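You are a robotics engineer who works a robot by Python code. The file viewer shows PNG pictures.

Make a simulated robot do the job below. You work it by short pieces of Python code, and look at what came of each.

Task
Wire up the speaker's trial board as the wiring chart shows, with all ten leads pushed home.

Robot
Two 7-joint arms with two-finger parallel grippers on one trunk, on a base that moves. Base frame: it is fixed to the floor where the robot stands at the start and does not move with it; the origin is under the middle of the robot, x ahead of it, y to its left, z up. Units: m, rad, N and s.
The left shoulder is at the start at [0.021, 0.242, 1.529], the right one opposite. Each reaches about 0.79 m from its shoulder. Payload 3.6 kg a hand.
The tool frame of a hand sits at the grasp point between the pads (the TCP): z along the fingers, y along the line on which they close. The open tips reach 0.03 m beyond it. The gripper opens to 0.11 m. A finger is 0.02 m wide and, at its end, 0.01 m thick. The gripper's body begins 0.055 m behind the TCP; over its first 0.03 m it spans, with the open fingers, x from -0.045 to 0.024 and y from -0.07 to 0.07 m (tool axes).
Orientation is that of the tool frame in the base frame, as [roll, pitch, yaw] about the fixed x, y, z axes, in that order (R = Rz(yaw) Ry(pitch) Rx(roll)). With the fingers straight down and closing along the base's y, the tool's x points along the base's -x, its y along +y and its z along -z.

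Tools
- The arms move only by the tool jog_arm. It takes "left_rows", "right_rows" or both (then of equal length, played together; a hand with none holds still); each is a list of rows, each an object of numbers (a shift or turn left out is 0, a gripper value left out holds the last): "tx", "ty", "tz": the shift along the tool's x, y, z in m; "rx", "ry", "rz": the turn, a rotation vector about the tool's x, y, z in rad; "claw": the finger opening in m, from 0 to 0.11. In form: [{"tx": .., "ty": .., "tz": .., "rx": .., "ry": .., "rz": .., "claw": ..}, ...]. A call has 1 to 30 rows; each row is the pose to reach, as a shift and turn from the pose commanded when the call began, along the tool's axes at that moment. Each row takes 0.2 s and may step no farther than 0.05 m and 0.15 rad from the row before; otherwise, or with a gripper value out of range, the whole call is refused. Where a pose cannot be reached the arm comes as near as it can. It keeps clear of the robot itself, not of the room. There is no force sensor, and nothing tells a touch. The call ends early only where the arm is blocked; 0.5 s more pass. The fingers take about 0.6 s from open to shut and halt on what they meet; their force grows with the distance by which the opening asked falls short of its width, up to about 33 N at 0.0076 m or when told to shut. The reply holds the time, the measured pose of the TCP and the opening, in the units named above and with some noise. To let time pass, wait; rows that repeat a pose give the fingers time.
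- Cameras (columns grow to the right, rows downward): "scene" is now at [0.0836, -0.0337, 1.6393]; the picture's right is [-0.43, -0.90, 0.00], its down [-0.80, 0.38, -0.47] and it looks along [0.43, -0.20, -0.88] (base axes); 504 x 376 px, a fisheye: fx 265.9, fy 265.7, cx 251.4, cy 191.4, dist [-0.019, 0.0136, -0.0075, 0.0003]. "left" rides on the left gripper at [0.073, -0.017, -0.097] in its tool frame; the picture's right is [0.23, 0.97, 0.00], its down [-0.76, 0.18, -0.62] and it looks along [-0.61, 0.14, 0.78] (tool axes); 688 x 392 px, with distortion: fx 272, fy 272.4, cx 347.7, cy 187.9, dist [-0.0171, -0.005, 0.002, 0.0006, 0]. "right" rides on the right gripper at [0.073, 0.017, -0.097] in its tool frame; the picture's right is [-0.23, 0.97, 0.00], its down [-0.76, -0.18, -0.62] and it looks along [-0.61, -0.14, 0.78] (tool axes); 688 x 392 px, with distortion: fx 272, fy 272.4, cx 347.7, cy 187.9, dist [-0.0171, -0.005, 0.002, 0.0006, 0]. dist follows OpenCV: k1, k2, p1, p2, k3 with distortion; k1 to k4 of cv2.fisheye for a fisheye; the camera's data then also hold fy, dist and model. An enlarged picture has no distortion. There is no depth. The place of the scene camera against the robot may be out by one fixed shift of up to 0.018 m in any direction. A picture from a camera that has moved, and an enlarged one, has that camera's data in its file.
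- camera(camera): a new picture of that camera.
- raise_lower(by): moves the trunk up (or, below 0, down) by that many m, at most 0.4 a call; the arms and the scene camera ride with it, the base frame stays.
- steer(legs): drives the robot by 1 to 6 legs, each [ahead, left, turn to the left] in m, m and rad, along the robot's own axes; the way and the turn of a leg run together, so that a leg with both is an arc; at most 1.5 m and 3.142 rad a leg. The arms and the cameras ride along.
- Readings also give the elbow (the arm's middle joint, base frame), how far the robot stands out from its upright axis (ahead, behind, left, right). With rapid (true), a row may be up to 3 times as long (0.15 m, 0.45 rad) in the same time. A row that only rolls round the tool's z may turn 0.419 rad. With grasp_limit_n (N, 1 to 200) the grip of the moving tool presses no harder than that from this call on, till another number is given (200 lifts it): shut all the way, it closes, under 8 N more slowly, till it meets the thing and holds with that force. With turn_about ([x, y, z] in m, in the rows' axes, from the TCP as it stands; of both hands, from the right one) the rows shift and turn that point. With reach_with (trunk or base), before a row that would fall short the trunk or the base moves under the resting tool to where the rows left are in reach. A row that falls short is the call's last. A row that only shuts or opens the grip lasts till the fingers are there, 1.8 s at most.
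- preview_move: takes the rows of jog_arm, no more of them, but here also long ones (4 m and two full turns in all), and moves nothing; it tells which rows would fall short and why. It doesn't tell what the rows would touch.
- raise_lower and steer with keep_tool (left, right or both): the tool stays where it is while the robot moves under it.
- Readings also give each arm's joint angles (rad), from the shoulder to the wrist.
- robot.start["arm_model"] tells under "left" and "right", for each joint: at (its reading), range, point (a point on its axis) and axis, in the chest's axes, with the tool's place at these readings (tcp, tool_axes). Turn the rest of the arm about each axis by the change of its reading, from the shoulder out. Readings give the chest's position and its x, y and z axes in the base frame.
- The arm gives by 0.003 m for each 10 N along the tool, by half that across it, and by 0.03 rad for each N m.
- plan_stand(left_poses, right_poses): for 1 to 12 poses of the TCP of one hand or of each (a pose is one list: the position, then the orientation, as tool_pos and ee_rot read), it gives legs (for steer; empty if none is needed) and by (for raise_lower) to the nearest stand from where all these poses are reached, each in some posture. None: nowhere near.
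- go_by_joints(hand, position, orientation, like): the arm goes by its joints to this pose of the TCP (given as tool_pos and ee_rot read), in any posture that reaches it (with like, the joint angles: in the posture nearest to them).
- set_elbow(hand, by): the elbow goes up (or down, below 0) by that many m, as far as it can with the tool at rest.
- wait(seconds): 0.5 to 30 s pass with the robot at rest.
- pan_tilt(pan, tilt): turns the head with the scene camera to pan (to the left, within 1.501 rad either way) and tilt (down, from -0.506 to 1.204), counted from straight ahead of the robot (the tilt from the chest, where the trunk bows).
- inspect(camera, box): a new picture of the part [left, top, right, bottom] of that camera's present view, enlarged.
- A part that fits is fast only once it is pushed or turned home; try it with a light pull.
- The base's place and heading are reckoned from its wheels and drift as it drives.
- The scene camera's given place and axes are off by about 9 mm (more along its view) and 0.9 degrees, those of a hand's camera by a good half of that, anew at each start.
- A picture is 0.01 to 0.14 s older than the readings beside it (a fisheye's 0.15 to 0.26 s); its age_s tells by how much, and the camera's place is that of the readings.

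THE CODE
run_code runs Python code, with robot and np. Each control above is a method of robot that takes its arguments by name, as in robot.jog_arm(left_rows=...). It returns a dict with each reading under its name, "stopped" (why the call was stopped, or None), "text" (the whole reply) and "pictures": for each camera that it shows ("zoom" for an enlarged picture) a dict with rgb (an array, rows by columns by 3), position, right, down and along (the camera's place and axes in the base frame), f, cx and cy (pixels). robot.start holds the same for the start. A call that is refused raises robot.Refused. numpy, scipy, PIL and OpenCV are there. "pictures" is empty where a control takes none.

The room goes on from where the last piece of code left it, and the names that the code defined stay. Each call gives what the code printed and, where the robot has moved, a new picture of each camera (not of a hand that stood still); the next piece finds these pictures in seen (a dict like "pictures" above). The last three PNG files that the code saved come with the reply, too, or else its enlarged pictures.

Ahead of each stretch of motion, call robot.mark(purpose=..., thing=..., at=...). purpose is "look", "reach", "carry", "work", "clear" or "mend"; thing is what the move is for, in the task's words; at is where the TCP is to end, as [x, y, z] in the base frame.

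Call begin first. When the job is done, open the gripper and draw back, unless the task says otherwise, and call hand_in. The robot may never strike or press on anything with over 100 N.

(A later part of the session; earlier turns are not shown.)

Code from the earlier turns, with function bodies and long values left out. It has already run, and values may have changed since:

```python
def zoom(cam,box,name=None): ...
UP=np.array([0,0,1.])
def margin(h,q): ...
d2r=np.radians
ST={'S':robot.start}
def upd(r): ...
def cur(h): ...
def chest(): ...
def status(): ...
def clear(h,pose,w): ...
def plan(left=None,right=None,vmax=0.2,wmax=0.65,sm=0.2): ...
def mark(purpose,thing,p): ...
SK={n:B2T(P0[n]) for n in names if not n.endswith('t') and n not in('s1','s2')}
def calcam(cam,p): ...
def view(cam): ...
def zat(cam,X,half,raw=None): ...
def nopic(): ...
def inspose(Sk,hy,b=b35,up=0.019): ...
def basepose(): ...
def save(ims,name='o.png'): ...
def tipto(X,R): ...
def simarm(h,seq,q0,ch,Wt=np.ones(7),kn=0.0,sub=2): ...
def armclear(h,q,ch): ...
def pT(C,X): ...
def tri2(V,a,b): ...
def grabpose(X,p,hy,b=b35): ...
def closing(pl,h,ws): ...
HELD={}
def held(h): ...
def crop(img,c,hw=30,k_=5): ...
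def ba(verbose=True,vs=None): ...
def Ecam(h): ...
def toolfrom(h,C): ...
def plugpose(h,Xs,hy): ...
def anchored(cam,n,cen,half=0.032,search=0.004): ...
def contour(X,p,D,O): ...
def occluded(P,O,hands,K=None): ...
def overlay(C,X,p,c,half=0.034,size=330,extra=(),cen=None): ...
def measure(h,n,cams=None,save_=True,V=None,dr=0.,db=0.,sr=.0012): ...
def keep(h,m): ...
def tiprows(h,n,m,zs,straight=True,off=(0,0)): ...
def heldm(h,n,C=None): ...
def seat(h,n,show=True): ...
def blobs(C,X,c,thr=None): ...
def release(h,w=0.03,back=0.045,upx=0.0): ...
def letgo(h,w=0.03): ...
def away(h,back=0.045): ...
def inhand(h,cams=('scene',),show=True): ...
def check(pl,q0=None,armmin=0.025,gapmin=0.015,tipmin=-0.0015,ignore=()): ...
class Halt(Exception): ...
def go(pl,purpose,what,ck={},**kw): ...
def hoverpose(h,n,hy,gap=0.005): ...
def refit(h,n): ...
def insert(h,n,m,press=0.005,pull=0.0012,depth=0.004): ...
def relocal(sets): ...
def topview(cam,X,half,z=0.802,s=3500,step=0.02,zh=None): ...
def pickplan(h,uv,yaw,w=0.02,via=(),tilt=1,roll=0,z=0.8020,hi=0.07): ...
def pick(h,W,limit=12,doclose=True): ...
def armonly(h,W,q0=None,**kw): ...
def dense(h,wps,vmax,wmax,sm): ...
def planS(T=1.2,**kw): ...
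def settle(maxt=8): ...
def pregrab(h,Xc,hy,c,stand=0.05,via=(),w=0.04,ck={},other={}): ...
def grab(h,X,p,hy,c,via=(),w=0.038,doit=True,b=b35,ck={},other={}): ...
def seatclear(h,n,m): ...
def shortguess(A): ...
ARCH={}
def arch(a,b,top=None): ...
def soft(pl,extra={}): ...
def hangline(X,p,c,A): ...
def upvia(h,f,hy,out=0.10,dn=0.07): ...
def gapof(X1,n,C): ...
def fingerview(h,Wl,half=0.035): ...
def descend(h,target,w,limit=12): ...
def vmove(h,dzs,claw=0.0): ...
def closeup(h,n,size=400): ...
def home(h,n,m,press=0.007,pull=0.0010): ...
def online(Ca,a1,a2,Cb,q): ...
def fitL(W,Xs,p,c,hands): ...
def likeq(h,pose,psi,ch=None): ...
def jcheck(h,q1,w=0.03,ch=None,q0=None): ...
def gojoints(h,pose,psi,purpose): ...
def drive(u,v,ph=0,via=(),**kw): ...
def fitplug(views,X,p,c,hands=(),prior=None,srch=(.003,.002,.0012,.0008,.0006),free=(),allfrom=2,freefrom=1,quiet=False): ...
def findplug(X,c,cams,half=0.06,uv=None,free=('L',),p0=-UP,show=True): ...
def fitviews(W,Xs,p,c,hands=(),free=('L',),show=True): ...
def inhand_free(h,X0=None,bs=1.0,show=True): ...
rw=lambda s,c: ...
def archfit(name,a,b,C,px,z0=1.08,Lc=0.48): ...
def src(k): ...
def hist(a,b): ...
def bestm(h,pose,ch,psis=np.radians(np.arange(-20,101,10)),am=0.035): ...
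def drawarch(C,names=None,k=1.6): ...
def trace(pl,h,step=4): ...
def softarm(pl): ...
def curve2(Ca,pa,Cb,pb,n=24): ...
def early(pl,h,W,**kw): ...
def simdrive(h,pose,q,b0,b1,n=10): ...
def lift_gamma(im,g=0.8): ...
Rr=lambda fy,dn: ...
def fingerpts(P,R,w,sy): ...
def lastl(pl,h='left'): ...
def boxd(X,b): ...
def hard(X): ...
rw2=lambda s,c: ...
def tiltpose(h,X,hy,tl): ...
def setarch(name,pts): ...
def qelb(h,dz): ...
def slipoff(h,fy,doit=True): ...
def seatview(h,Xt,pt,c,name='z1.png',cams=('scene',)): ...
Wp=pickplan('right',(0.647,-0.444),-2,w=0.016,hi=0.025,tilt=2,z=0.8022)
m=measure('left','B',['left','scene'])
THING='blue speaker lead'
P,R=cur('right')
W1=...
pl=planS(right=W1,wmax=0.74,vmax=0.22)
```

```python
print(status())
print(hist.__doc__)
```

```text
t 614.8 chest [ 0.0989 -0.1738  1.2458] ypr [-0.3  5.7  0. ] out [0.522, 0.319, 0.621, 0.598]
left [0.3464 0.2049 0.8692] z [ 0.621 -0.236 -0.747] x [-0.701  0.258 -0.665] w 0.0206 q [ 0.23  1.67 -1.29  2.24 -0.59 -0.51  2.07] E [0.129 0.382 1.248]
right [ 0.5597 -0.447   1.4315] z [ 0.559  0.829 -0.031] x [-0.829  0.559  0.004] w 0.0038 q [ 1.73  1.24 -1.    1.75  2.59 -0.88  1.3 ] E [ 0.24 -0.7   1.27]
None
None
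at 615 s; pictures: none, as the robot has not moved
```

```python
import linecache
import ast
def src(name):
    f=globals()[name];fn=f.__code__.co_filename;ln=f.__code__.co_firstlineno
    key=[k for k in linecache.cache if k==fn]
    txt=''.join(linecache.cache[fn][2]) if key else None
    if txt is None: print(name,fn,'?');return
    for nd in ast.walk(ast.parse(txt)):
        if isinstance(nd,ast.FunctionDef) and nd.name==name and nd.lineno==ln:
            print(ast.get_source_segment(txt,nd));return
for f in ['drive','relocal','Rr','tipto','inspose','hoverpose','plugpose','grabpose','plan','planS','go','check','pregrab','grab','measure','insert','letgo','slipoff','gojoints','qelb','soft','softarm','early','lastl']:
    src(f)
```

```text
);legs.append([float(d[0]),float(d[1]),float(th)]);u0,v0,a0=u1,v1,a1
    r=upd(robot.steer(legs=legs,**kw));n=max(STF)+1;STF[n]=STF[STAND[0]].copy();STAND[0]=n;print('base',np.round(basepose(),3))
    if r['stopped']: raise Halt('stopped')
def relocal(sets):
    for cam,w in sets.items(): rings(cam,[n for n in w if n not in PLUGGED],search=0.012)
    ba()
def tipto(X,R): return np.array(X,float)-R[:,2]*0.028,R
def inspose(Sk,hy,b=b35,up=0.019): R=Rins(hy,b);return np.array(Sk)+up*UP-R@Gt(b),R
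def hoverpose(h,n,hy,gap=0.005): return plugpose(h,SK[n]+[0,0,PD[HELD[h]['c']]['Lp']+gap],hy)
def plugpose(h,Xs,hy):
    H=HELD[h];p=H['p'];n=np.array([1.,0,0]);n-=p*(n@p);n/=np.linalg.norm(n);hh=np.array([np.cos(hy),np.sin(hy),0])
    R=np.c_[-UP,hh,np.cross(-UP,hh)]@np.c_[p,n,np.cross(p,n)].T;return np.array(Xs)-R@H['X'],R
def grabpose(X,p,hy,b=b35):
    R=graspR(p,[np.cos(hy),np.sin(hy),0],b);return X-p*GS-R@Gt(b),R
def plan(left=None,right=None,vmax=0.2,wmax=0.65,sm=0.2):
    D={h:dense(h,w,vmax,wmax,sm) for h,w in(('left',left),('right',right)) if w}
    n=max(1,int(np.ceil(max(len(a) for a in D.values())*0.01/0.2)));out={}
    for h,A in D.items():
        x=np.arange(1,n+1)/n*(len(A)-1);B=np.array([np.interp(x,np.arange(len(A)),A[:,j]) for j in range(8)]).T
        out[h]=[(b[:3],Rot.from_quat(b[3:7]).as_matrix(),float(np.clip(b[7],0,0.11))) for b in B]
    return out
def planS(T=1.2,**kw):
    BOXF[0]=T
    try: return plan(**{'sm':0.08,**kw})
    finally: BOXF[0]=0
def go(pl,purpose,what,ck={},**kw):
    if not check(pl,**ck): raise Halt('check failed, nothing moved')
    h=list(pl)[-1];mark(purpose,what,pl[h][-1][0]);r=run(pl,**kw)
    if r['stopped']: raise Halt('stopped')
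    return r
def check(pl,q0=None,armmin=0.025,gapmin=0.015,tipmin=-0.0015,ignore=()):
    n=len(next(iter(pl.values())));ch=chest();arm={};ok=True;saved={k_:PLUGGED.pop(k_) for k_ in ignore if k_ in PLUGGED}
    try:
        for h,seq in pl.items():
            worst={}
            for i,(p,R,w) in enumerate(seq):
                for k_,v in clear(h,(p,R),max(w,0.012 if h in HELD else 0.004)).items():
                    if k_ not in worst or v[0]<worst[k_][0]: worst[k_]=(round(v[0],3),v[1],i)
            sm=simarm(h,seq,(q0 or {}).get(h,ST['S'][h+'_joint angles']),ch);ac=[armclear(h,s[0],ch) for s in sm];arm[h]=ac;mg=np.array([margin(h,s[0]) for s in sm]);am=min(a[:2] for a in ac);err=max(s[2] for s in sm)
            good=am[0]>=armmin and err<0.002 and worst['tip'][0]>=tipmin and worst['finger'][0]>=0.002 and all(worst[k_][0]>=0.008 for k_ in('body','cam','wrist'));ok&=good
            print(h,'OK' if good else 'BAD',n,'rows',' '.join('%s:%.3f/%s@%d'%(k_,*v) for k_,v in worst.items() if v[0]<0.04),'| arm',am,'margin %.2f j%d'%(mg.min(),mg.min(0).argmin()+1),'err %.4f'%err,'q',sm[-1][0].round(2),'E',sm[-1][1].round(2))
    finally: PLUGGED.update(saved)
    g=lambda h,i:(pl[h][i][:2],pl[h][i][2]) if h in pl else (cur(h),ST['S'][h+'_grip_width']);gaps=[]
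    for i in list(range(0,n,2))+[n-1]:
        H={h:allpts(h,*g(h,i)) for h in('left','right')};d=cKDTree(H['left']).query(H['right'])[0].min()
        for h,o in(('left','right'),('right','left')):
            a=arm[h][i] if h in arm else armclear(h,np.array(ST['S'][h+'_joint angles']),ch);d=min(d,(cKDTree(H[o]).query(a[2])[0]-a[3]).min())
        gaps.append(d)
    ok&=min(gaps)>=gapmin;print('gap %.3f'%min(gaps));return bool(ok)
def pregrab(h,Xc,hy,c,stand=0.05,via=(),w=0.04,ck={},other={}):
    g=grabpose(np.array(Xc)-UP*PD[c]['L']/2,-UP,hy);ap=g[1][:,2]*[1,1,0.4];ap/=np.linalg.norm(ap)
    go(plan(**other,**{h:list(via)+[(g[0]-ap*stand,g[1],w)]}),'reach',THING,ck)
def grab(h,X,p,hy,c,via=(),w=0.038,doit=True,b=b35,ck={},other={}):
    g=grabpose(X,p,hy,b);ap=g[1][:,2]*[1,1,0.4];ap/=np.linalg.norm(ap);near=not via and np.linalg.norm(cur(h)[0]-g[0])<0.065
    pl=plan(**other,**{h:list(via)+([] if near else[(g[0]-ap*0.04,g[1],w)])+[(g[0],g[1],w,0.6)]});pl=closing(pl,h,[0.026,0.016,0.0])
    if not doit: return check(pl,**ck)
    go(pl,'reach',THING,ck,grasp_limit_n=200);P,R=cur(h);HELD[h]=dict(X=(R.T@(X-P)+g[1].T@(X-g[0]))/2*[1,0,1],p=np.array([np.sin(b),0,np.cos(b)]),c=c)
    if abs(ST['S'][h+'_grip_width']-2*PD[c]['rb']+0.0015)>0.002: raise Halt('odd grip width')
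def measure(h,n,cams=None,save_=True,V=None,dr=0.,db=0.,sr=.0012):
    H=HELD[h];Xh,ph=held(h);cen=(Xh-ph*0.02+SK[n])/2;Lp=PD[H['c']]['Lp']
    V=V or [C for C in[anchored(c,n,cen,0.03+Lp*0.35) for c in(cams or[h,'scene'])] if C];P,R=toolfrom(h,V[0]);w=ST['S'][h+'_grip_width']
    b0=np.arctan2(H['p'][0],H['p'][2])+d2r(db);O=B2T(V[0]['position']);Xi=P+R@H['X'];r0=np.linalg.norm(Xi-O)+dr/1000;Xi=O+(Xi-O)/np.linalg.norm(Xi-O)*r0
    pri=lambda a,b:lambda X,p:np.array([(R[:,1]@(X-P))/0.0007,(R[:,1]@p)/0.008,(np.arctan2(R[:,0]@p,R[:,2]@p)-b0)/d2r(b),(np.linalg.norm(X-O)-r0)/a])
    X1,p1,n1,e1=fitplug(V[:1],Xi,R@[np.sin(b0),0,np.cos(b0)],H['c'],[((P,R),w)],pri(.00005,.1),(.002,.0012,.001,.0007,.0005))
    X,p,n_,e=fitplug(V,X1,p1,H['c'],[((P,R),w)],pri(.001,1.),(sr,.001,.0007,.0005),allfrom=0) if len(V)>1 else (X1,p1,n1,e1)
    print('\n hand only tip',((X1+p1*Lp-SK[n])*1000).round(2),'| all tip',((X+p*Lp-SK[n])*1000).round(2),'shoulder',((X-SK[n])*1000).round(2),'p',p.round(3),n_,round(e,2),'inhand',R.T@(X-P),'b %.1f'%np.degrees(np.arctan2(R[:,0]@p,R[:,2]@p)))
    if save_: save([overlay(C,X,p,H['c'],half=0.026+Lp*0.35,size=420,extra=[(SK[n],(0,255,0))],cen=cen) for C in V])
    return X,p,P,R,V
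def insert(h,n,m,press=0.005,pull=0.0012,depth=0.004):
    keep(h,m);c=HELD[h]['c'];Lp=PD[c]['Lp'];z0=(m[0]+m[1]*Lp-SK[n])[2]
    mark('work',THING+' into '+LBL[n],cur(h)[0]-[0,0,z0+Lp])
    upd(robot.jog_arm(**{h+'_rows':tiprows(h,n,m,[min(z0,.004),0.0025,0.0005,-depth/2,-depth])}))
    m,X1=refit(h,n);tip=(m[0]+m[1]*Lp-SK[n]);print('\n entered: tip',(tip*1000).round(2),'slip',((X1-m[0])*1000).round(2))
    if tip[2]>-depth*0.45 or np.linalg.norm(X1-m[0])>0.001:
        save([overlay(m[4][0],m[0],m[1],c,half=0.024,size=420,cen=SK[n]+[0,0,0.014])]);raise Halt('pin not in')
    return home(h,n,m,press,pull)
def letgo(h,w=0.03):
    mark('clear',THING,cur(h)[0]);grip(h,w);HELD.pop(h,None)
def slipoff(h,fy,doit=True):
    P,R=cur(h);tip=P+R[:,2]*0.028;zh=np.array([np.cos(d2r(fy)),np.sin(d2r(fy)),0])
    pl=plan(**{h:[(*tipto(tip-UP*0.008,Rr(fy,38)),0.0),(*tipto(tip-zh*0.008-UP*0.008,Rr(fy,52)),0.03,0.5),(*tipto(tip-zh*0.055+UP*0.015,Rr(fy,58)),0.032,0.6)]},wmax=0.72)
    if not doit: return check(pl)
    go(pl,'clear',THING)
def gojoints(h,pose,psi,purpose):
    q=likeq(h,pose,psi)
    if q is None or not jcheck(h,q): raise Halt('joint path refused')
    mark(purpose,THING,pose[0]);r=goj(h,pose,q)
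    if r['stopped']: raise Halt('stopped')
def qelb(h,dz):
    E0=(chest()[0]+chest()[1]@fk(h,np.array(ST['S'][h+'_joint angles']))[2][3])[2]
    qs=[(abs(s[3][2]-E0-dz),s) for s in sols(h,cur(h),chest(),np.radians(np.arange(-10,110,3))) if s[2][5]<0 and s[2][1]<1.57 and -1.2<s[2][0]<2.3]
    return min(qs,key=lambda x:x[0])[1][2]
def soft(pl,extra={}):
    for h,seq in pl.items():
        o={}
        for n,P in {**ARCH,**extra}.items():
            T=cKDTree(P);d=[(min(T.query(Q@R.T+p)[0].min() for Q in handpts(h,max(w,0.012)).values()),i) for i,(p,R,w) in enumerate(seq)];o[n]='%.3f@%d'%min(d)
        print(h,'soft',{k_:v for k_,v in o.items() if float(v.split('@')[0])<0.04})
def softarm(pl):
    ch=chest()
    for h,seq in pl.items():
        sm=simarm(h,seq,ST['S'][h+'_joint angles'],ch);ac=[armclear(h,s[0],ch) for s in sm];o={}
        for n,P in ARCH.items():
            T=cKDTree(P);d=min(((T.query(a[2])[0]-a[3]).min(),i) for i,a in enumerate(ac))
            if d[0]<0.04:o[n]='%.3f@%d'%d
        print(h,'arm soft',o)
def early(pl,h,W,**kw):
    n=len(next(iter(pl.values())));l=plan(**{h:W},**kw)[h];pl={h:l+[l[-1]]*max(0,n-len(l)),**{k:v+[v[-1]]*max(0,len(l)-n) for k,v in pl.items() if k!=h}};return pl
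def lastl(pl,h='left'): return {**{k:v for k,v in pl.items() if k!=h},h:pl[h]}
at 615 s; pictures: none, as the robot has not moved
```

```python
save([view('scene')['rgb']],'z1.png');save([view('right')['rgb'],view('left')['rgb']],'z2.png')
for f in ['simarm','bestm','likeq','jcheck','clear','armclear','seatclear','findplug','inhand_free','hangline','setarch','archfit','mark']:
    src(f)
print(basepose(), list(ARCH.keys()))
```

```text
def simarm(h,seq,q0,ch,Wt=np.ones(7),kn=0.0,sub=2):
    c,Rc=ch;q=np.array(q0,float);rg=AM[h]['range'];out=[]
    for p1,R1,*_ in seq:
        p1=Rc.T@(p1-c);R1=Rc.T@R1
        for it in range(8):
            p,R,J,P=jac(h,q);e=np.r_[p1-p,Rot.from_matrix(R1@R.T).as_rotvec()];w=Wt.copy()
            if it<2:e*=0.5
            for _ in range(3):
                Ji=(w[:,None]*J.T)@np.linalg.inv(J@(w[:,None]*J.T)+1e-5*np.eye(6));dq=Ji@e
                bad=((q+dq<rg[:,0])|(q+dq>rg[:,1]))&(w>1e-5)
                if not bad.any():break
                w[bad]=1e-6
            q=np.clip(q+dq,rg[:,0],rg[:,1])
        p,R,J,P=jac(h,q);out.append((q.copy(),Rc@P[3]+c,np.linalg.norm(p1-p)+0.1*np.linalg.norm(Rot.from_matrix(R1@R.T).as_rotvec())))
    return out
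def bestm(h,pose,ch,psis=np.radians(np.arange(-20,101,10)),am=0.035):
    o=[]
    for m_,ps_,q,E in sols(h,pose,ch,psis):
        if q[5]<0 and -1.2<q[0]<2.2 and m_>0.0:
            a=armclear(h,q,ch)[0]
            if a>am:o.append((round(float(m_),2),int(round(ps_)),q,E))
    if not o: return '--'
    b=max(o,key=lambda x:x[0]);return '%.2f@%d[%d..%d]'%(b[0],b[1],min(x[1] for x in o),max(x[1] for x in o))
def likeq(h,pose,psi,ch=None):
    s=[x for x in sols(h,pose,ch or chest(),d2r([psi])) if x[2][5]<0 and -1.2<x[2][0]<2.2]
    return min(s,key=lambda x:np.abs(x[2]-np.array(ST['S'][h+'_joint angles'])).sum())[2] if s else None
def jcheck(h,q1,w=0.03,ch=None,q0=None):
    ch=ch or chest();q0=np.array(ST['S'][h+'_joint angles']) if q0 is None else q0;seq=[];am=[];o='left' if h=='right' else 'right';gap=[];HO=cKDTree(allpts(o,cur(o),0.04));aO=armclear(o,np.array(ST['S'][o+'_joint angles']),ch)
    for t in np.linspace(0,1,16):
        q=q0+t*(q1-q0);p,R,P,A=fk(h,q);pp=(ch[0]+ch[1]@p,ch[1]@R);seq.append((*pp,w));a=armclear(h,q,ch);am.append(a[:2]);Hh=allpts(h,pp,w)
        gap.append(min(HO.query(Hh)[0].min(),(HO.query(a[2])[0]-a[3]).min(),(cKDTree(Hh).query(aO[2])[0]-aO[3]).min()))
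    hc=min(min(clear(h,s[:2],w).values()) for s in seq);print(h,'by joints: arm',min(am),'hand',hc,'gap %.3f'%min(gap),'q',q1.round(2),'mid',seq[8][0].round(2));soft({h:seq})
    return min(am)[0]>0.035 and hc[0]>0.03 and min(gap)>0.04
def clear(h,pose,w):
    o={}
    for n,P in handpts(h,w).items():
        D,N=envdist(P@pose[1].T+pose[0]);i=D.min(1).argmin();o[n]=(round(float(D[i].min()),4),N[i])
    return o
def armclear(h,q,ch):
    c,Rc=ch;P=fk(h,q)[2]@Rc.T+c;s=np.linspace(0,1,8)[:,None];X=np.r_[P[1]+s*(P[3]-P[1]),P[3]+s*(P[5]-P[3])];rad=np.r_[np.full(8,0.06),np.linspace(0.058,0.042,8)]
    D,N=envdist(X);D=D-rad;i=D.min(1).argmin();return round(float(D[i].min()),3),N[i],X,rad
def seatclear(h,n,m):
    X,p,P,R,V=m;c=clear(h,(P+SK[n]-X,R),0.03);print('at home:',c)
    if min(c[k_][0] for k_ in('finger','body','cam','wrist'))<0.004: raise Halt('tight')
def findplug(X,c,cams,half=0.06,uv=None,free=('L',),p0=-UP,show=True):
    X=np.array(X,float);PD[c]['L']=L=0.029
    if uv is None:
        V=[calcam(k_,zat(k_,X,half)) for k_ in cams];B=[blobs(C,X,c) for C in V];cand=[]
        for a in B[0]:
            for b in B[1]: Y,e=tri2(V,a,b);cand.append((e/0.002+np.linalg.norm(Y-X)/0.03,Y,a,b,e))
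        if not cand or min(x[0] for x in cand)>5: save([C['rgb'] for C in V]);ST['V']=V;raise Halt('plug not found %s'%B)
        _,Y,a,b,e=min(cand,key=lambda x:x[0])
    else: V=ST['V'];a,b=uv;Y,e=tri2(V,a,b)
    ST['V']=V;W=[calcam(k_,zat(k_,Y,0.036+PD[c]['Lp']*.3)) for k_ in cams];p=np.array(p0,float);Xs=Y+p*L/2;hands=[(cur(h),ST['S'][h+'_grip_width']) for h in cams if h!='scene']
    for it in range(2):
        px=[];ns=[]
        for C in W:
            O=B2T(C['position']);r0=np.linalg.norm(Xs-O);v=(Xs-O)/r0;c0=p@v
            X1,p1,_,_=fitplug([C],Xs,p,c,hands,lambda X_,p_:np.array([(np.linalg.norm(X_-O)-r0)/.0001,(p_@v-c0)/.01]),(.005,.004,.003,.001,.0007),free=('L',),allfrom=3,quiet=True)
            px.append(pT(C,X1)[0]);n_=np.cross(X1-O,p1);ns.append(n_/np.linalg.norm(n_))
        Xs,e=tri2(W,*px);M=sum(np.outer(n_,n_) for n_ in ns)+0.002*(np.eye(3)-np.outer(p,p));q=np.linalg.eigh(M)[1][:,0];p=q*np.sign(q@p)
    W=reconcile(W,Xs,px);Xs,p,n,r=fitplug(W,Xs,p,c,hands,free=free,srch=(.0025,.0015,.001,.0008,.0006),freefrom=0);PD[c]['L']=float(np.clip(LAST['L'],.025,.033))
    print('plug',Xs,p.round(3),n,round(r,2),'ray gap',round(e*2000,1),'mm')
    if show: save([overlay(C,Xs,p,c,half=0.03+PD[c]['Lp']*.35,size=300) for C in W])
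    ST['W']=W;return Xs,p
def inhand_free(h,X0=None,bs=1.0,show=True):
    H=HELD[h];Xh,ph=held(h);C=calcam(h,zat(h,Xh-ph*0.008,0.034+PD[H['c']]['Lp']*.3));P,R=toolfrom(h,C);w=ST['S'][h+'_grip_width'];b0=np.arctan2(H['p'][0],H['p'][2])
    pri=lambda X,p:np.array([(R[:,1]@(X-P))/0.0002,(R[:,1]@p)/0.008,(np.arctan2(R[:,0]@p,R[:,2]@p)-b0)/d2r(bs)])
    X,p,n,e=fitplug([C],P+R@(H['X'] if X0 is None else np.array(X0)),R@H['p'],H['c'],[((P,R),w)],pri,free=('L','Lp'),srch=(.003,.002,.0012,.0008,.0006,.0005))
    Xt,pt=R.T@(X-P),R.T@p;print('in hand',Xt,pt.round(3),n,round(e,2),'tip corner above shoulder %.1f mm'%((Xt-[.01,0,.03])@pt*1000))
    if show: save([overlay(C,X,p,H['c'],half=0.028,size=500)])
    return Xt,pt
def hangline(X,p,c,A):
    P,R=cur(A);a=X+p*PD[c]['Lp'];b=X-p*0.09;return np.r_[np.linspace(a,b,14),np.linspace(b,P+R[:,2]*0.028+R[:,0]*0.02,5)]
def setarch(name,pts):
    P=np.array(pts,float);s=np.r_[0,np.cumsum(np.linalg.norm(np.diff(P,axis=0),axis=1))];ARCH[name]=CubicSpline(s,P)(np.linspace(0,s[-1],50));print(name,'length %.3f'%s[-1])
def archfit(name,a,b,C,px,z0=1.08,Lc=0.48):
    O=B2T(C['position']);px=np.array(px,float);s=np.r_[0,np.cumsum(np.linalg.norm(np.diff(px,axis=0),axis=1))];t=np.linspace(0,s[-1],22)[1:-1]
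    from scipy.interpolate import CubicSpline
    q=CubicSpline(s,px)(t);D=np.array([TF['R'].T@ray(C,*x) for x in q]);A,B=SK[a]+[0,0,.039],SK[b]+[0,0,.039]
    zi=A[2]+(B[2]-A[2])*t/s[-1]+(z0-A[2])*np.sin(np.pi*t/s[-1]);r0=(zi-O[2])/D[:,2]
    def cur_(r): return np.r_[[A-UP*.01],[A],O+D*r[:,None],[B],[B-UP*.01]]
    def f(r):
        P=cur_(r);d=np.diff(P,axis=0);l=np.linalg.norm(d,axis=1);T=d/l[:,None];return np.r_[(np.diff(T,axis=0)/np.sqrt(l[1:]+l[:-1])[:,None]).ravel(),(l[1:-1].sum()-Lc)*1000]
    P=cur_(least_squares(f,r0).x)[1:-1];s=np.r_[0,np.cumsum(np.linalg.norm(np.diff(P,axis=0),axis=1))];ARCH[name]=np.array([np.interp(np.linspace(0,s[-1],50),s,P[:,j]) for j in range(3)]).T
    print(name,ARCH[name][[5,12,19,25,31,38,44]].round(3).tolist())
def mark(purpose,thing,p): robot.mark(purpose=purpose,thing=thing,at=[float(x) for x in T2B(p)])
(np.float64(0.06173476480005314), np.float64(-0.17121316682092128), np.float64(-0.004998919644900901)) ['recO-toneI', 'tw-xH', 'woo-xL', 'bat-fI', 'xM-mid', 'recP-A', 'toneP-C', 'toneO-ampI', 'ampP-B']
at 617 s; pictures: z1.png, z2.png
```

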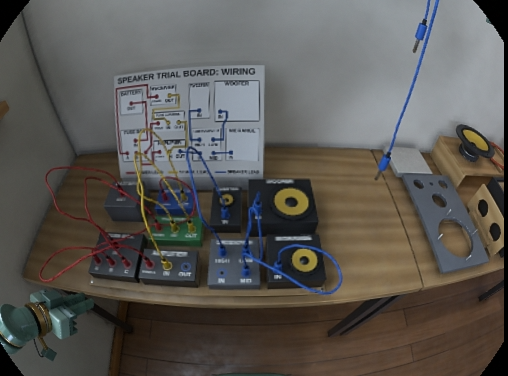

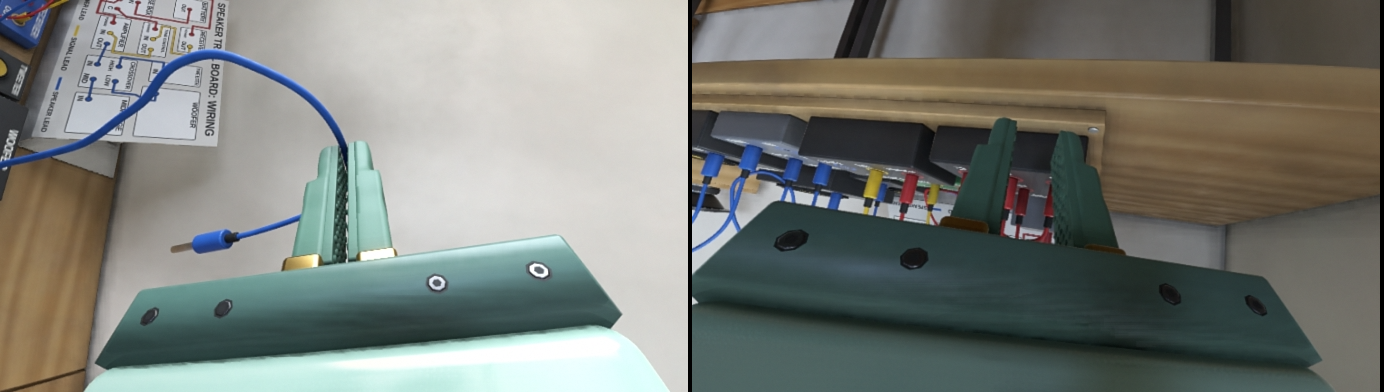

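```python
src('drive');src('Rr');src('Rins');src('sols');src('home');src('refit');src('tiprows')
c0,Rc0=chest();b0=basepose()
def chat(u,v,dz=0): return (c0+np.array([u-b0[0],v-b0[1],dz]),Rc0)
PL=[('wait',inspose([0.405,-0.04,0.945],d2r(132))),('grab',inspose([0.43,-0.075,0.95],d2r(135),d2r(38))),('xI160',inspose(SK['xI'],d2r(160),d2r(38))),('xI170',inspose(SK['xI'],d2r(170),d2r(38))),('out',inspose([0.40,-0.085,0.87],d2r(155),d2r(38))),('up',inspose([0.385,0.01,1.04],d2r(115),d2r(42))),('short',inspose([0.45,-0.06,1.07],d2r(110),d2r(42))),('ampO160',inspose(SK['ampO'],d2r(160),d2r(42))),('ampO170',inspose(SK['ampO'],d2r(170),d2r(42)))]
PR=[('hang',tipto([0.465,-0.08,1.31],Rr(86,0))),('hover',tipto([0.46,-0.11,1.215],Rr(86,6))),('turn',tipto([0.40,-0.13,1.2],Rr(113,6)))]
for u,v in[(b0[0],b0[1]),(0.03,-0.2),(0.0,-0.22),(0.0,-0.26)]:
    ch=chat(u,v);print('\n',round(u,3),round(v,3));print(' '.join('%s %s;'%(n,bestm('left',p,ch)) for n,p in PL));print(' '.join('%s %s;'%(n,bestm('right',p,ch)) for n,p in PR))
```

```text
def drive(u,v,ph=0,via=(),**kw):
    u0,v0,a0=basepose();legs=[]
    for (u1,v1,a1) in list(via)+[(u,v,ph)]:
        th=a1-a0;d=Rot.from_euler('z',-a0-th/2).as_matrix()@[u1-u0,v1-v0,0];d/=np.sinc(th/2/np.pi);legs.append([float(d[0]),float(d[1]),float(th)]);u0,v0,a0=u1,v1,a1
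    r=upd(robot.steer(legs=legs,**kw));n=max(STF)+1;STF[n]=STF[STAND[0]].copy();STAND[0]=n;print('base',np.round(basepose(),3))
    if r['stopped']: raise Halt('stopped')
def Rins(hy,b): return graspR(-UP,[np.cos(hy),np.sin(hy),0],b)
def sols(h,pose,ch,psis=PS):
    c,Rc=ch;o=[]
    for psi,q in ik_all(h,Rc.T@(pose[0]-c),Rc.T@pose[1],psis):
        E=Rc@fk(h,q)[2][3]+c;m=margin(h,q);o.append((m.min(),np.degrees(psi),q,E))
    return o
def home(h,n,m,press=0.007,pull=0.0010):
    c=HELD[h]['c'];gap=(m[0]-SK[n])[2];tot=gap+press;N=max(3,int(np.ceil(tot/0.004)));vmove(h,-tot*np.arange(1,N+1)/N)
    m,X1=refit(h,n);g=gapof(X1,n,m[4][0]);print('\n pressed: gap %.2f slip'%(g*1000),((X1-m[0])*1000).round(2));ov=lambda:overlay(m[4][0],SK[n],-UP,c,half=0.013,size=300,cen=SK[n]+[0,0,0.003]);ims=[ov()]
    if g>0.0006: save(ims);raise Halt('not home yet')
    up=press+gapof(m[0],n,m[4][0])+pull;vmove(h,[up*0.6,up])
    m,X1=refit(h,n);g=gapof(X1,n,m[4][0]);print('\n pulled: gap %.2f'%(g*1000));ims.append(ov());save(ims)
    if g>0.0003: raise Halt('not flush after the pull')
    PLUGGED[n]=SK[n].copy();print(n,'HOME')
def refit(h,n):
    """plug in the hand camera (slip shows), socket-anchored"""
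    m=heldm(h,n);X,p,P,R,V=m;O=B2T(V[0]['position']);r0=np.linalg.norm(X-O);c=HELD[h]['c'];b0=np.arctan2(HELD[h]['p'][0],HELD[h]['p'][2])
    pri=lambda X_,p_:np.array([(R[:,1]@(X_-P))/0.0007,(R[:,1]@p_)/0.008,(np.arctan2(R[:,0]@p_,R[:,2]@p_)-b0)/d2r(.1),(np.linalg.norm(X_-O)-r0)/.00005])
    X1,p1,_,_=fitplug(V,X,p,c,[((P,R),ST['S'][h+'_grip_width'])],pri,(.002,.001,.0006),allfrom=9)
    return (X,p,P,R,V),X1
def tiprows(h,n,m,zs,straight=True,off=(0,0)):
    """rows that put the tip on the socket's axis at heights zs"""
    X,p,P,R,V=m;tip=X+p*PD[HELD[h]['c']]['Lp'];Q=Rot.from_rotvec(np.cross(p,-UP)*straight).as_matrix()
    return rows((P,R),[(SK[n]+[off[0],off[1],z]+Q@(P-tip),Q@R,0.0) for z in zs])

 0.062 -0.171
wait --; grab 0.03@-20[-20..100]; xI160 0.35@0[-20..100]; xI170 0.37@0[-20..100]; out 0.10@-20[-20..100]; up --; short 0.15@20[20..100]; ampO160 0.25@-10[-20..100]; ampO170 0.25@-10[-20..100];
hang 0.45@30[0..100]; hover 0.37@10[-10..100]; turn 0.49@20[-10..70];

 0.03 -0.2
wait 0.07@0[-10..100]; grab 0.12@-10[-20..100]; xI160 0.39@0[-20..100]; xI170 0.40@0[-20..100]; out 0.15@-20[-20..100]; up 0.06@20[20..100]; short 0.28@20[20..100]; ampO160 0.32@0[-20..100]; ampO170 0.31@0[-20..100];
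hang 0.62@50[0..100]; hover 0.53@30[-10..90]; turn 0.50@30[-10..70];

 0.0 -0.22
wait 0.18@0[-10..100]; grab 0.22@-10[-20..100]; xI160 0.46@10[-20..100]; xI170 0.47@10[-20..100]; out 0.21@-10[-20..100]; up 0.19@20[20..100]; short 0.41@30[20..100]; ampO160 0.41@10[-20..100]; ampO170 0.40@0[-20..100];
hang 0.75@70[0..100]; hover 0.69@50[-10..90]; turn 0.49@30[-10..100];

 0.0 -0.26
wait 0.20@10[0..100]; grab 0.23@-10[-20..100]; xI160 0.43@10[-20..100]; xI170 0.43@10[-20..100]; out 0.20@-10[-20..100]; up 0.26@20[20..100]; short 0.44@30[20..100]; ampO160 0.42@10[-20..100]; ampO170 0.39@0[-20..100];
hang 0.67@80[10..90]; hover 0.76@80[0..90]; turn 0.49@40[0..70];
at 617 s; pictures: none, as the robot has not moved
```

```python
mark('carry',THING,cur('right')[0]+[-0.062,-0.049,0]);drive(0.0,-0.22);upd(robot.wait(seconds=0.5))
relocal({'scene':['ampO','xI']});status();print(SK['ampO'],SK['xI'])
```

```text
base [ 0.003 -0.22   0.002]
scene {'ampO': (0.3, -0.1), 'xI': (0.3, -0.1)}
rms 0.52 fingers 0.3 [0.0098 0.001  0.0302] {'scene': [-5.0, -4.7, 8.8, -2.1, 1.6, -1.2], 'right': [-0.4, -4.4, -3.5, 4.7, 7.3, -11.6], 'left': [3.6, 3.8, 5.7, 4.9, -7.1, -0.8]} stand [-0.2915 -0.0014  0.003   0.      0.     -0.    ]
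t 619.6 chest [ 0.0389 -0.2211  1.2478] ypr [-0.   5.7  0. ] out [0.523, 0.28, 0.621, 0.598]
left [0.2823 0.1586 0.8702] z [ 0.622 -0.228 -0.749] x [-0.705  0.253 -0.662] w 0.0206 q [ 0.23  1.67 -1.29  2.24 -0.59 -0.51  2.07] E [0.065 0.336 1.251]
right [ 0.5011 -0.4922  1.4305] z [ 0.553  0.833 -0.031] x [-0.833  0.553  0.005] w 0.0038 q [ 1.73  1.24 -1.    1.75  2.59 -0.88  1.29] E [ 0.181 -0.749  1.267]
[ 0.4644 -0.03    0.8542] [ 0.4569 -0.1079  0.8443]
at 621 s; pictures: scene, right, left, 1485_zoom.png, 1486_zoom.png
```

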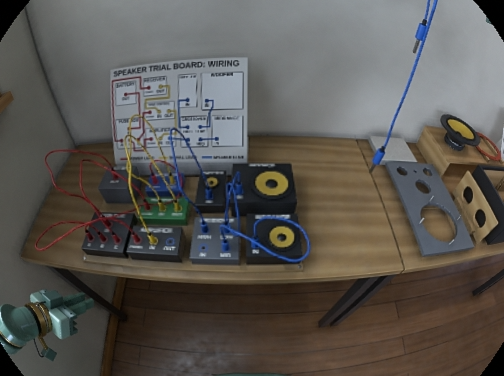

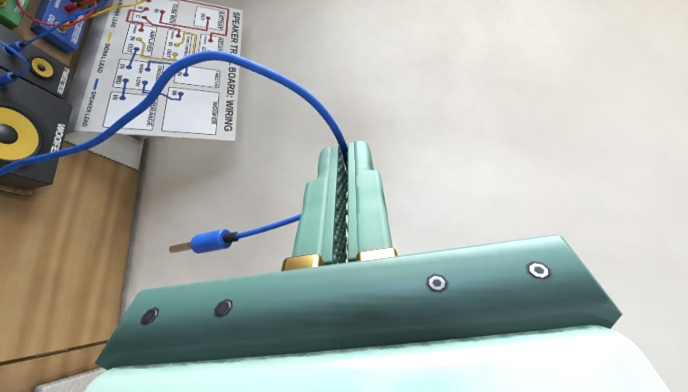

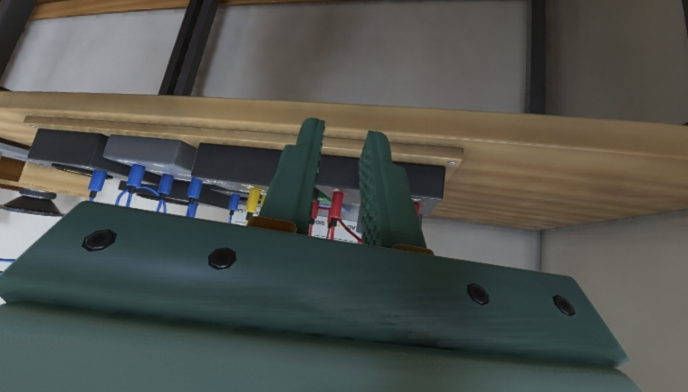

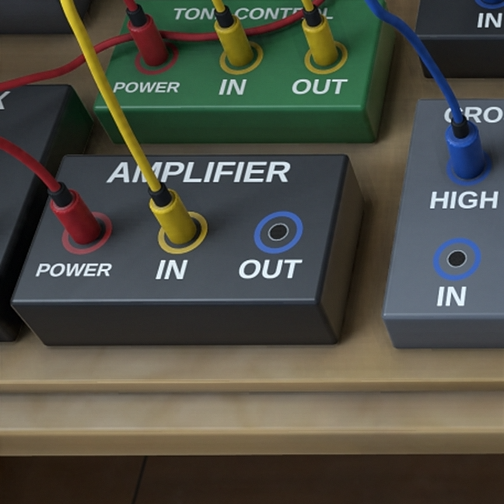

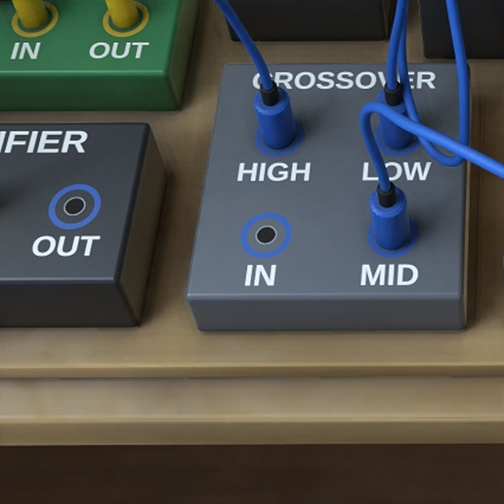

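```python
Cs,Cr=[calcam(c,view(c)) for c in('scene','right')]
P,R=cur('right');tip=P+R[:,2]*0.028
Xs2,e=tri2([Cs,Cr],(419,34),(207,241));OFF=R.T@(Xs2-tip);print('short',Xs2,e,OFF)
W2=[(*tipto([0.47,-0.33,1.44],Rr(68,0)),0),(*tipto([0.46,-0.12,1.425],Rr(83,0)),0,0.8),(*tipto([0.462,-0.078,1.31],Rr(86,0)),0,0.7)]
wait_l=inspose([0.395,-0.03,0.935],d2r(134),d2r(38))
WL=[(*inspose([0.36,0.07,0.90],d2r(146),d2r(37)),0.03),(*wait_l,0.036)]
ch=chest()
pl=planS(right=W2,wmax=0.74,vmax=0.22)
for dz in(0,-0.04,-0.08,-0.12):
    try:
        sm=simarm('right',pl['right']+plan(right=[(*tipto([0.46,-0.11,1.215],Rr(86,6)),0),(*tipto([0.40,-0.13,1.2],Rr(113,6)),0)])['right'][-1:],qelb('right',dz) if dz else ST['S']['right_joint angles'],ch)
        print('R',dz,'m %.2f'%min(margin('right',s[0]).min() for s in sm),'q6max %.2f'%max(s[0][5] for s in sm),sm[-2][0].round(2),sm[-2][1].round(2),sm[-1][0].round(2),min(armclear('right',s[0],ch)[:2] for s in sm))
    except Exception as e: print(e)
g=grabpose(np.array([0.43,-0.075,0.946]),-UP,d2r(136),d2r(38))
seq=WL+[(*g,0.036),(*inspose([0.45,-0.10,0.90],d2r(155),d2r(38)),0.014),(*inspose(SK['xI'],d2r(165),d2r(38)),0.014),(*inspose([0.40,-0.085,0.87],d2r(155),d2r(38)),0.02),(*inspose([0.385,0.01,1.04],d2r(115),d2r(42)),0.03),(*inspose([0.45,-0.06,1.07],d2r(110),d2r(42)),0.03),(*inspose([0.43,-0.04,0.95],d2r(140),d2r(42)),0.014),(*inspose(SK['ampO'],d2r(165),d2r(42)),0.014)]
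pl=plan(left=seq)
for dz in(0,-0.05,-0.1,-0.15,-0.2):
    q0=qelb('left',dz) if dz else ST['S']['left_joint angles'];sm=simarm('left',pl['left'],q0,ch)
    print(dz,np.round(q0,2),'m %.2f'%min(margin('left',s[0]).min() for s in sm),'j',np.array([margin('left',s[0]) for s in sm]).min(0).round(2),'err %.4f'%max(s[2] for s in sm),min(armclear('left',s[0],ch)[:2] for s in sm),'Emax',np.max([s[1] for s in sm],0).round(2),'q6',np.round([min(s[0][5] for s in sm),max(s[0][5] for s in sm)],2))
```

```text
short [ 0.5686 -0.4902  1.3051] 0.0001602001583021916 [-0.0558 -0.1238  0.0149]
R 0 m 0.22 q6max -0.40 [ 1.57  0.39 -1.24  1.76  2.12 -0.4   1.21] [ 0.36 -0.56  1.22] [ 1.21  0.39 -1.02  1.66  2.65 -1.17  0.85] (0.256, 'baffle')
R -0.04 m 0.30 q6max -0.70 [ 1.33  0.28 -0.94  1.76  1.85 -0.7   1.45] [ 0.35 -0.53  1.16] [ 1.14  0.34 -0.91  1.66  2.56 -1.26  0.95] (0.246, 'baffle')
R -0.08 m 0.42 q6max -1.01 [ 1.15  0.11 -0.68  1.76  1.74 -1.01  1.53] [ 0.34 -0.48  1.11] [ 1.02  0.23 -0.72  1.66  2.44 -1.43  1.11] (0.227, 'table')
R -0.12 m 0.08 q6max -1.62 [ 0.94 -0.32 -0.26  1.76  1.62 -1.62  1.6 ] [ 0.3  -0.36  1.07] [ 0.84 -0.09 -0.34  1.66  2.31 -1.94  1.44] (0.185, 'mid')
0 [ 0.23  1.67 -1.29  2.24 -0.59 -0.51  2.07] m 0.10 j [1.32 0.89 1.28 0.1  0.89 1.31 0.95] err 0.0000 (0.097, 'sill') Emax [0.2  0.33 1.25] q6 [-1.55 -0.47]
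-0.05 [-1.14  1.15  0.36  2.24  0.45 -0.38  0.69] m 0.00 j [0.   0.01 1.89 0.1  2.2  1.87 0.46] err 0.0652 (0.097, 'sill') Emax [0.32 0.33 1.42] q6 [-1.    0.29]
-0.1 [-1.01  0.98  0.35  2.24  0.83 -0.5   0.27] m 0.10 j [0.14 0.93 1.83 0.1  0.88 1.23 1.96] err 0.0000 (0.106, 'sill') Emax [0.2  0.32 1.16] q6 [-1.63 -0.51]
-0.15 [-0.88  0.77  0.38  2.24  1.08 -0.71 -0.02] m 0.10 j [0.27 0.87 1.9  0.1  0.88 1.19 2.03] err 0.0000 (0.12, 'sill') Emax [0.2  0.31 1.14] q6 [-1.67 -0.71]
-0.2 [-0.75  0.52  0.46  2.24  1.24 -0.99 -0.2 ] m 0.10 j [0.41 0.77 2.01 0.1  0.87 1.11 2.15] err 0.0000 (0.143, 'plug_ampI') Emax [0.2  0.29 1.1 ] q6 [-1.75 -0.99]
at 621 s; pictures: none, as the robot has not moved
```

```python
mark('carry',THING,cur('right')[0]);upd(robot.set_elbow(hand='right',by=-0.05));print(ST['S']['right_joint angles'])
pl=lastl(planS(right=W2,left=WL,wmax=0.74,vmax=0.2),'right');soft(pl);softarm(pl)
go(pl,'carry',THING);upd(robot.wait(seconds=2.5));status()
```

```text
[1.37, 1.07, -0.461, 1.744, 2.353, -1.114, 1.555]
left soft {}
right soft {}
left arm soft {}
right arm soft {}
left OK 23 rows  | arm (0.095, 'sill') margin 0.12 j4 err 0.0000 q [ 0.55  1.16 -0.83  2.37  1.2  -1.14  0.6 ] E [0.14 0.3  1.12]
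right OK 23 rows  | arm (0.281, 'cabinet') margin 0.51 j5 err 0.0000 q [ 1.31  0.26 -0.89  1.76  1.83 -0.75  1.47] E [ 0.35 -0.52  1.15]
gap 0.216
left end err mm [-0.   0.5 -0.8] deg [ 0.03 -0.26  0.09] w 0.0362
right end err mm [-2.2  0.5  0.6] deg [ 0.03 -0.17  0.04] w 0.0038
t 630.2 chest [ 0.0392 -0.2209  1.2466] ypr [-0.   5.7 -0. ] out [0.497, 0.28, 0.592, 0.366]
left [ 0.3867 -0.0211  0.9681] z [ 0.432 -0.442 -0.786] x [-0.545  0.566 -0.618] w 0.0362 q [ 0.53  1.16 -0.83  2.37  1.18 -1.12  0.6 ] E [0.136 0.296 1.125]
right [ 0.4578 -0.1054  1.3108] z [0.069 0.998 0.001] x [-0.998  0.069 -0.003] w 0.0038 q [ 1.3   0.26 -0.89  1.77  1.82 -0.74  1.48] E [ 0.351 -0.519  1.152]
at 630 s; pictures: scene, right, left
```

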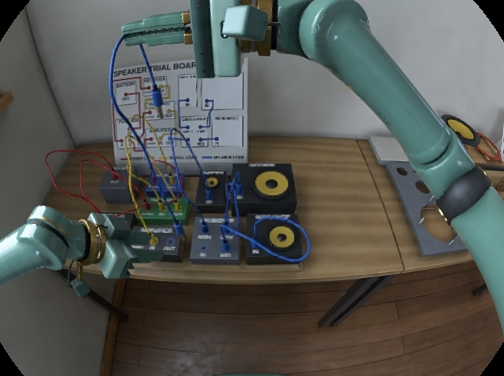

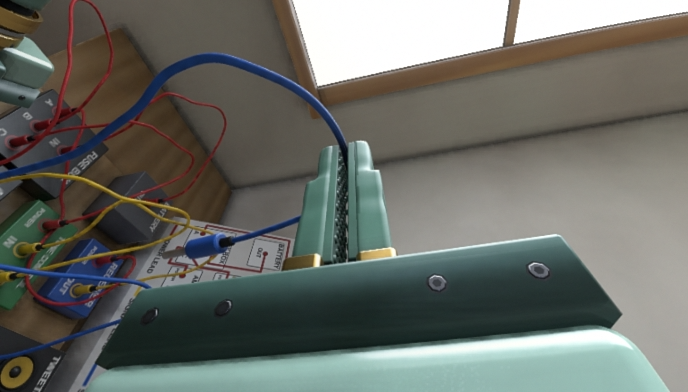

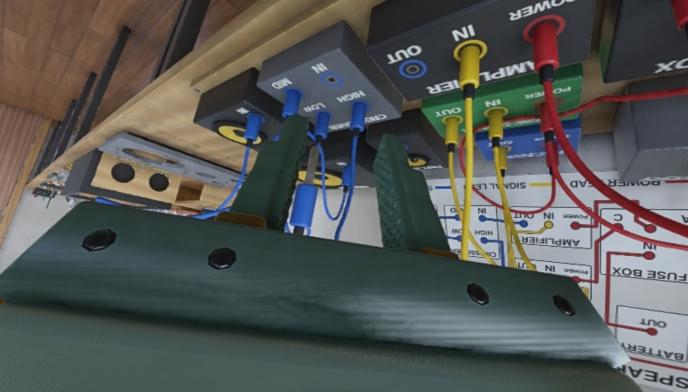

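```python
Cs,Cl=[calcam(c,view(c)) for c in('scene','left')]
Xb,e=tri2([Cs,Cl],(177,227),(303,205));print(Xb,e)
f1=findplug(Xb,'b',['scene','left'],half=0.03)
```

```text
[ 0.427  -0.0806  0.9719] 0.0027013478463912507
{'L': 28.2}
plug [ 0.4267 -0.0804  0.9567] [ 0.011  0.019 -1.   ] [84, 73] 0.58 ray gap 0.7 mm
at 631 s; pictures: o.png
```

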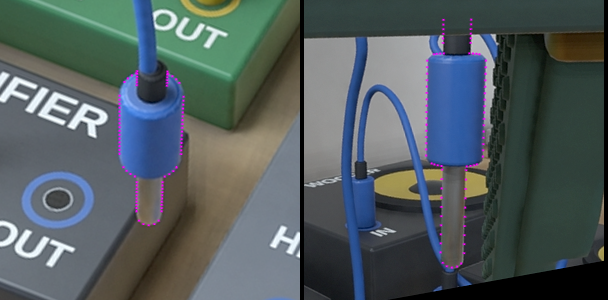

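```python
grab('left',*f1,d2r(134),'b',w=0.036,b=d2r(38),via=[(grabpose(*f1,d2r(134),d2r(38))[0]+np.array([-0.021,0.0218,-0.004]),grabpose(*f1,d2r(134),d2r(38))[1],0.036)] if False else ())
Xt,pt=inhand_free('left',show=False);print(HELD['left']);seatview('left',Xt,pt,'b')
```

```text
left OK 11 rows  | arm (0.131, 'sill') margin 0.14 j4 err 0.0000 q [ 0.72  0.92 -0.89  2.31  1.25 -1.41  0.75] E [0.19 0.26 1.09]
gap 0.158
left end err mm [ 0.6 -1.5  0.1] deg [-0.16  0.04  0.01] w 0.0134
{'L': 28.21, 'Lp': 30.68}
in hand [ 0.0153 -0.0001  0.0305] [0.617 0.004 0.787] [59] 0.6 tip corner above shoulder 3.6 mm
{'X': array([0.013 , 0.    , 0.0343]), 'p': array([0.6157, 0.    , 0.788 ]), 'c': 'b'}
at 634 s; pictures: scene, left, z1.png
```

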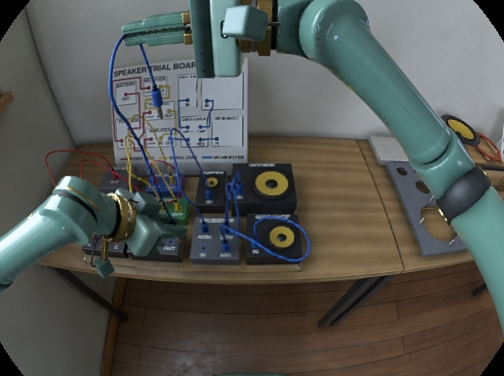

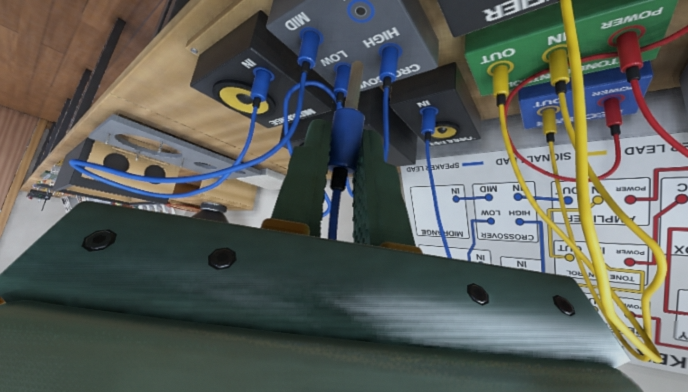

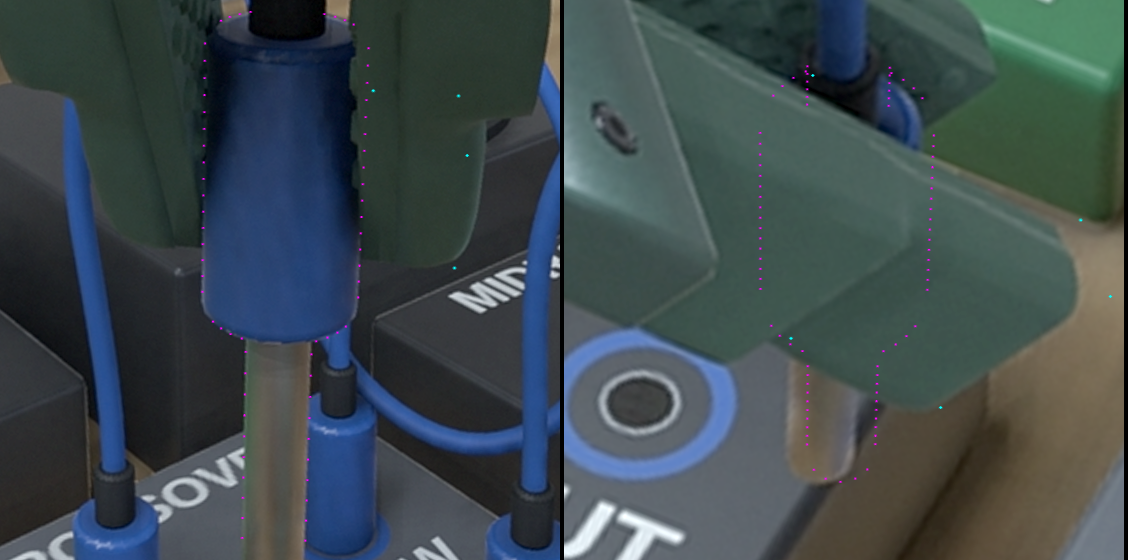

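```python
HELD['left'].update(X=(Xt*0.4+HELD['left']['X']*0.6)*[1,0,1],p=pt)
hv=hoverpose('left','xI',d2r(163))
WL=[(*plugpose('left',[0.443,-0.098,0.92],d2r(149)),0),(hv[0]+[-0.002,0,0.010],hv[1],0,0.7),(*hv,0,0.4)]
WR=[(*tipto([0.455,-0.09,1.27],Rr(88,2)),0),(*tipto([0.447,-0.10,1.228],Rr(90,5)),0,0.5)]
pl=lastl(plan(left=WL,right=WR,vmax=0.15));soft(pl);softarm(pl)
print([round(float(np.linalg.norm(pl['right'][i][0]+pl['right'][i][1][:,2]*0.028-(pl['left'][i][0]+pl['left'][i][1]@HELD['left']['X']+UP*0.038))),3) for i in range(0,len(pl['left']),1)])
go(pl,'carry',THING+' to CROSSOVER IN');status()
if ST['S']['left_grip_width']<0.008: raise Halt('plug lost')
m=measure('left','xI',['left','scene']);X,p,P,R,V=m;print(clear('left',(P+SK['xI']-X,R),0.024))
```

```text
right soft {}
left soft {'tw-xH': '0.027@8', 'xM-mid': '0.035@9'}
right arm soft {}
left arm soft {}
[0.317, 0.317, 0.316, 0.314, 0.311, 0.309, 0.309, 0.31, 0.311, 0.311]
right OK 10 rows  | arm (0.247, 'baffle') margin 0.66 j2 err 0.0000 q [ 1.15  0.34 -0.91  1.82  1.95 -0.83  1.29] E [ 0.33 -0.54  1.11]
left OK 10 rows tip:0.024/plug_xH@9 finger:0.035/plug_xM@9 | arm (0.174, 'plug_ampI') margin 0.20 j4 err 0.0000 q [ 0.58  0.61 -0.97  2.12  0.76 -1.62  1.31] E [0.2  0.18 1.01]
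gap 0.131
right end err mm [ 0.6  1.  -0.4] deg [-0.17  0.23  0.28] w 0.0038
left end err mm [-1.4 -0.5  0.6] deg [ 0.06 -0.   -0.32] w 0.0134
t 636.0 chest [ 0.0392 -0.221   1.2466] ypr [-0.   5.7 -0. ] out [0.5, 0.28, 0.475, 0.392]
left [ 0.4466 -0.1055  0.9143] z [ 0.588 -0.188 -0.787] x [-0.751  0.235 -0.617] w 0.0134 q [ 0.58  0.61 -0.97  2.13  0.76 -1.62  1.3 ] E [0.197 0.18  1.011]
right [ 0.4476 -0.1269  1.23  ] z [-0.005  0.996 -0.09 ] x [-1.    -0.005  0.004] w 0.0038 q [ 1.15  0.34 -0.91  1.81  1.96 -0.84  1.29] E [ 0.33  -0.544  1.112]
left ring 0.86 shift mm [-2.   1.8  1.1]; scene no ring None

 hand only tip [-1.94  2.87  5.83] | all tip [-1.94  2.87  5.83] shoulder [-1.95  2.79 35.83] p [ 0.     0.003 -1.   ] [46] 0.8 inhand [0.0142 0.0001 0.0329] b 38.1
{'tip': (0.0061, 'xo'), 'finger': (0.0167, 'plug_xM'), 'body': (0.0559, 'amp'), 'cam': (0.0984, 'amp'), 'wrist': (0.1101, 'plug_ampI')}
at 636 s; pictures: scene, right, left, o.png
```

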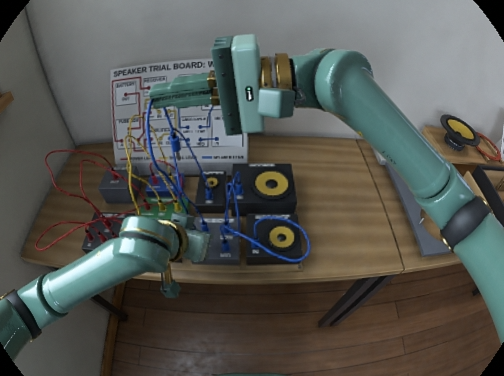

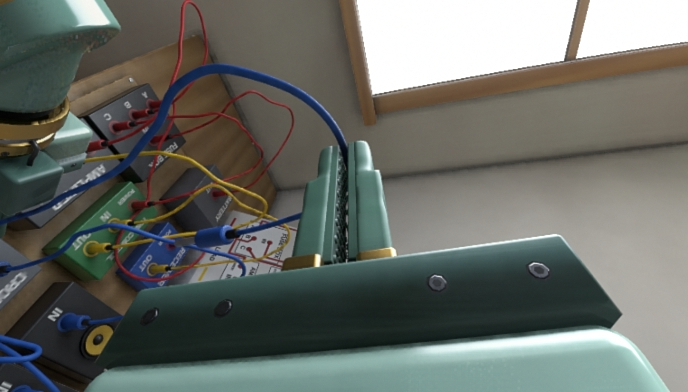

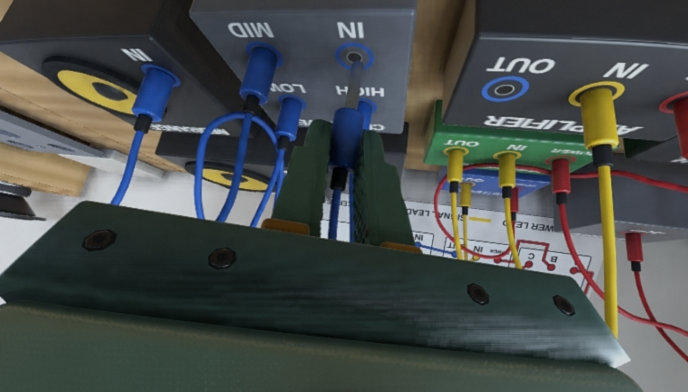

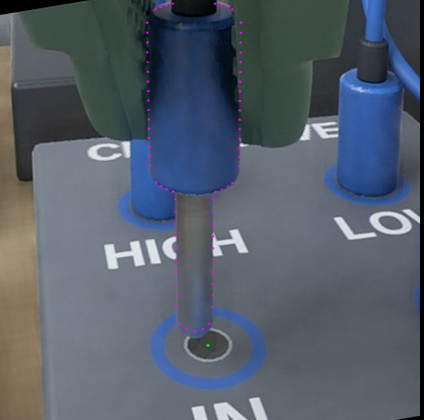

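```python
for i in range(3): Xt2,pt2=inhand_free('left',X0=Xt,show=(i==2))
Xh,ph=held('left')
Cz=calcam('scene',zat('scene',Xh+UP*0.02,0.06));P,R=cur('left')
ex=[(x,(0,255,255)) for x in fingerpts(P,R,ST['S']['left_grip_width'],-1)]
Cq=calcam('right',view('right'));print(pT(Cq,Xh),pT(Cq,Xh+UP*0.04))
save([overlay(Cz,P+R@Xt2,R@pt2,'b',half=0.055,size=700,extra=ex)],'z1.png')
src('anchored');src('toolfrom')
```

```text
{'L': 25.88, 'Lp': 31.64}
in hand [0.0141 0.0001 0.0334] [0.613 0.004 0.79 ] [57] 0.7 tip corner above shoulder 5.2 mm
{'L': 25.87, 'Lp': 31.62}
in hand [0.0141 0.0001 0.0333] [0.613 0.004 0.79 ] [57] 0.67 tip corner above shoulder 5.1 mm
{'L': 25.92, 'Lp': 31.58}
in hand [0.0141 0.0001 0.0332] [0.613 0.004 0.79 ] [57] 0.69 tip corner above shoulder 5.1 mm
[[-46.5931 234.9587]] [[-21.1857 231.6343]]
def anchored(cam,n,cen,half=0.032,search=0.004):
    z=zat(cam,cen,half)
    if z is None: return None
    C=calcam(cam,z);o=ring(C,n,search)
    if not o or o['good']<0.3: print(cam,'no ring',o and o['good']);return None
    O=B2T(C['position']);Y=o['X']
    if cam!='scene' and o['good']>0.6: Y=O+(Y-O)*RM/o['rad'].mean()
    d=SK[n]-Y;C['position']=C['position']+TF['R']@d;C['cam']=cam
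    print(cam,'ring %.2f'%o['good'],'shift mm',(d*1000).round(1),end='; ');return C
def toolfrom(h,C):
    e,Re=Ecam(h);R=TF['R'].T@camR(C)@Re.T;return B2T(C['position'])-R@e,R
at 636 s; pictures: o.png, z1.png
```

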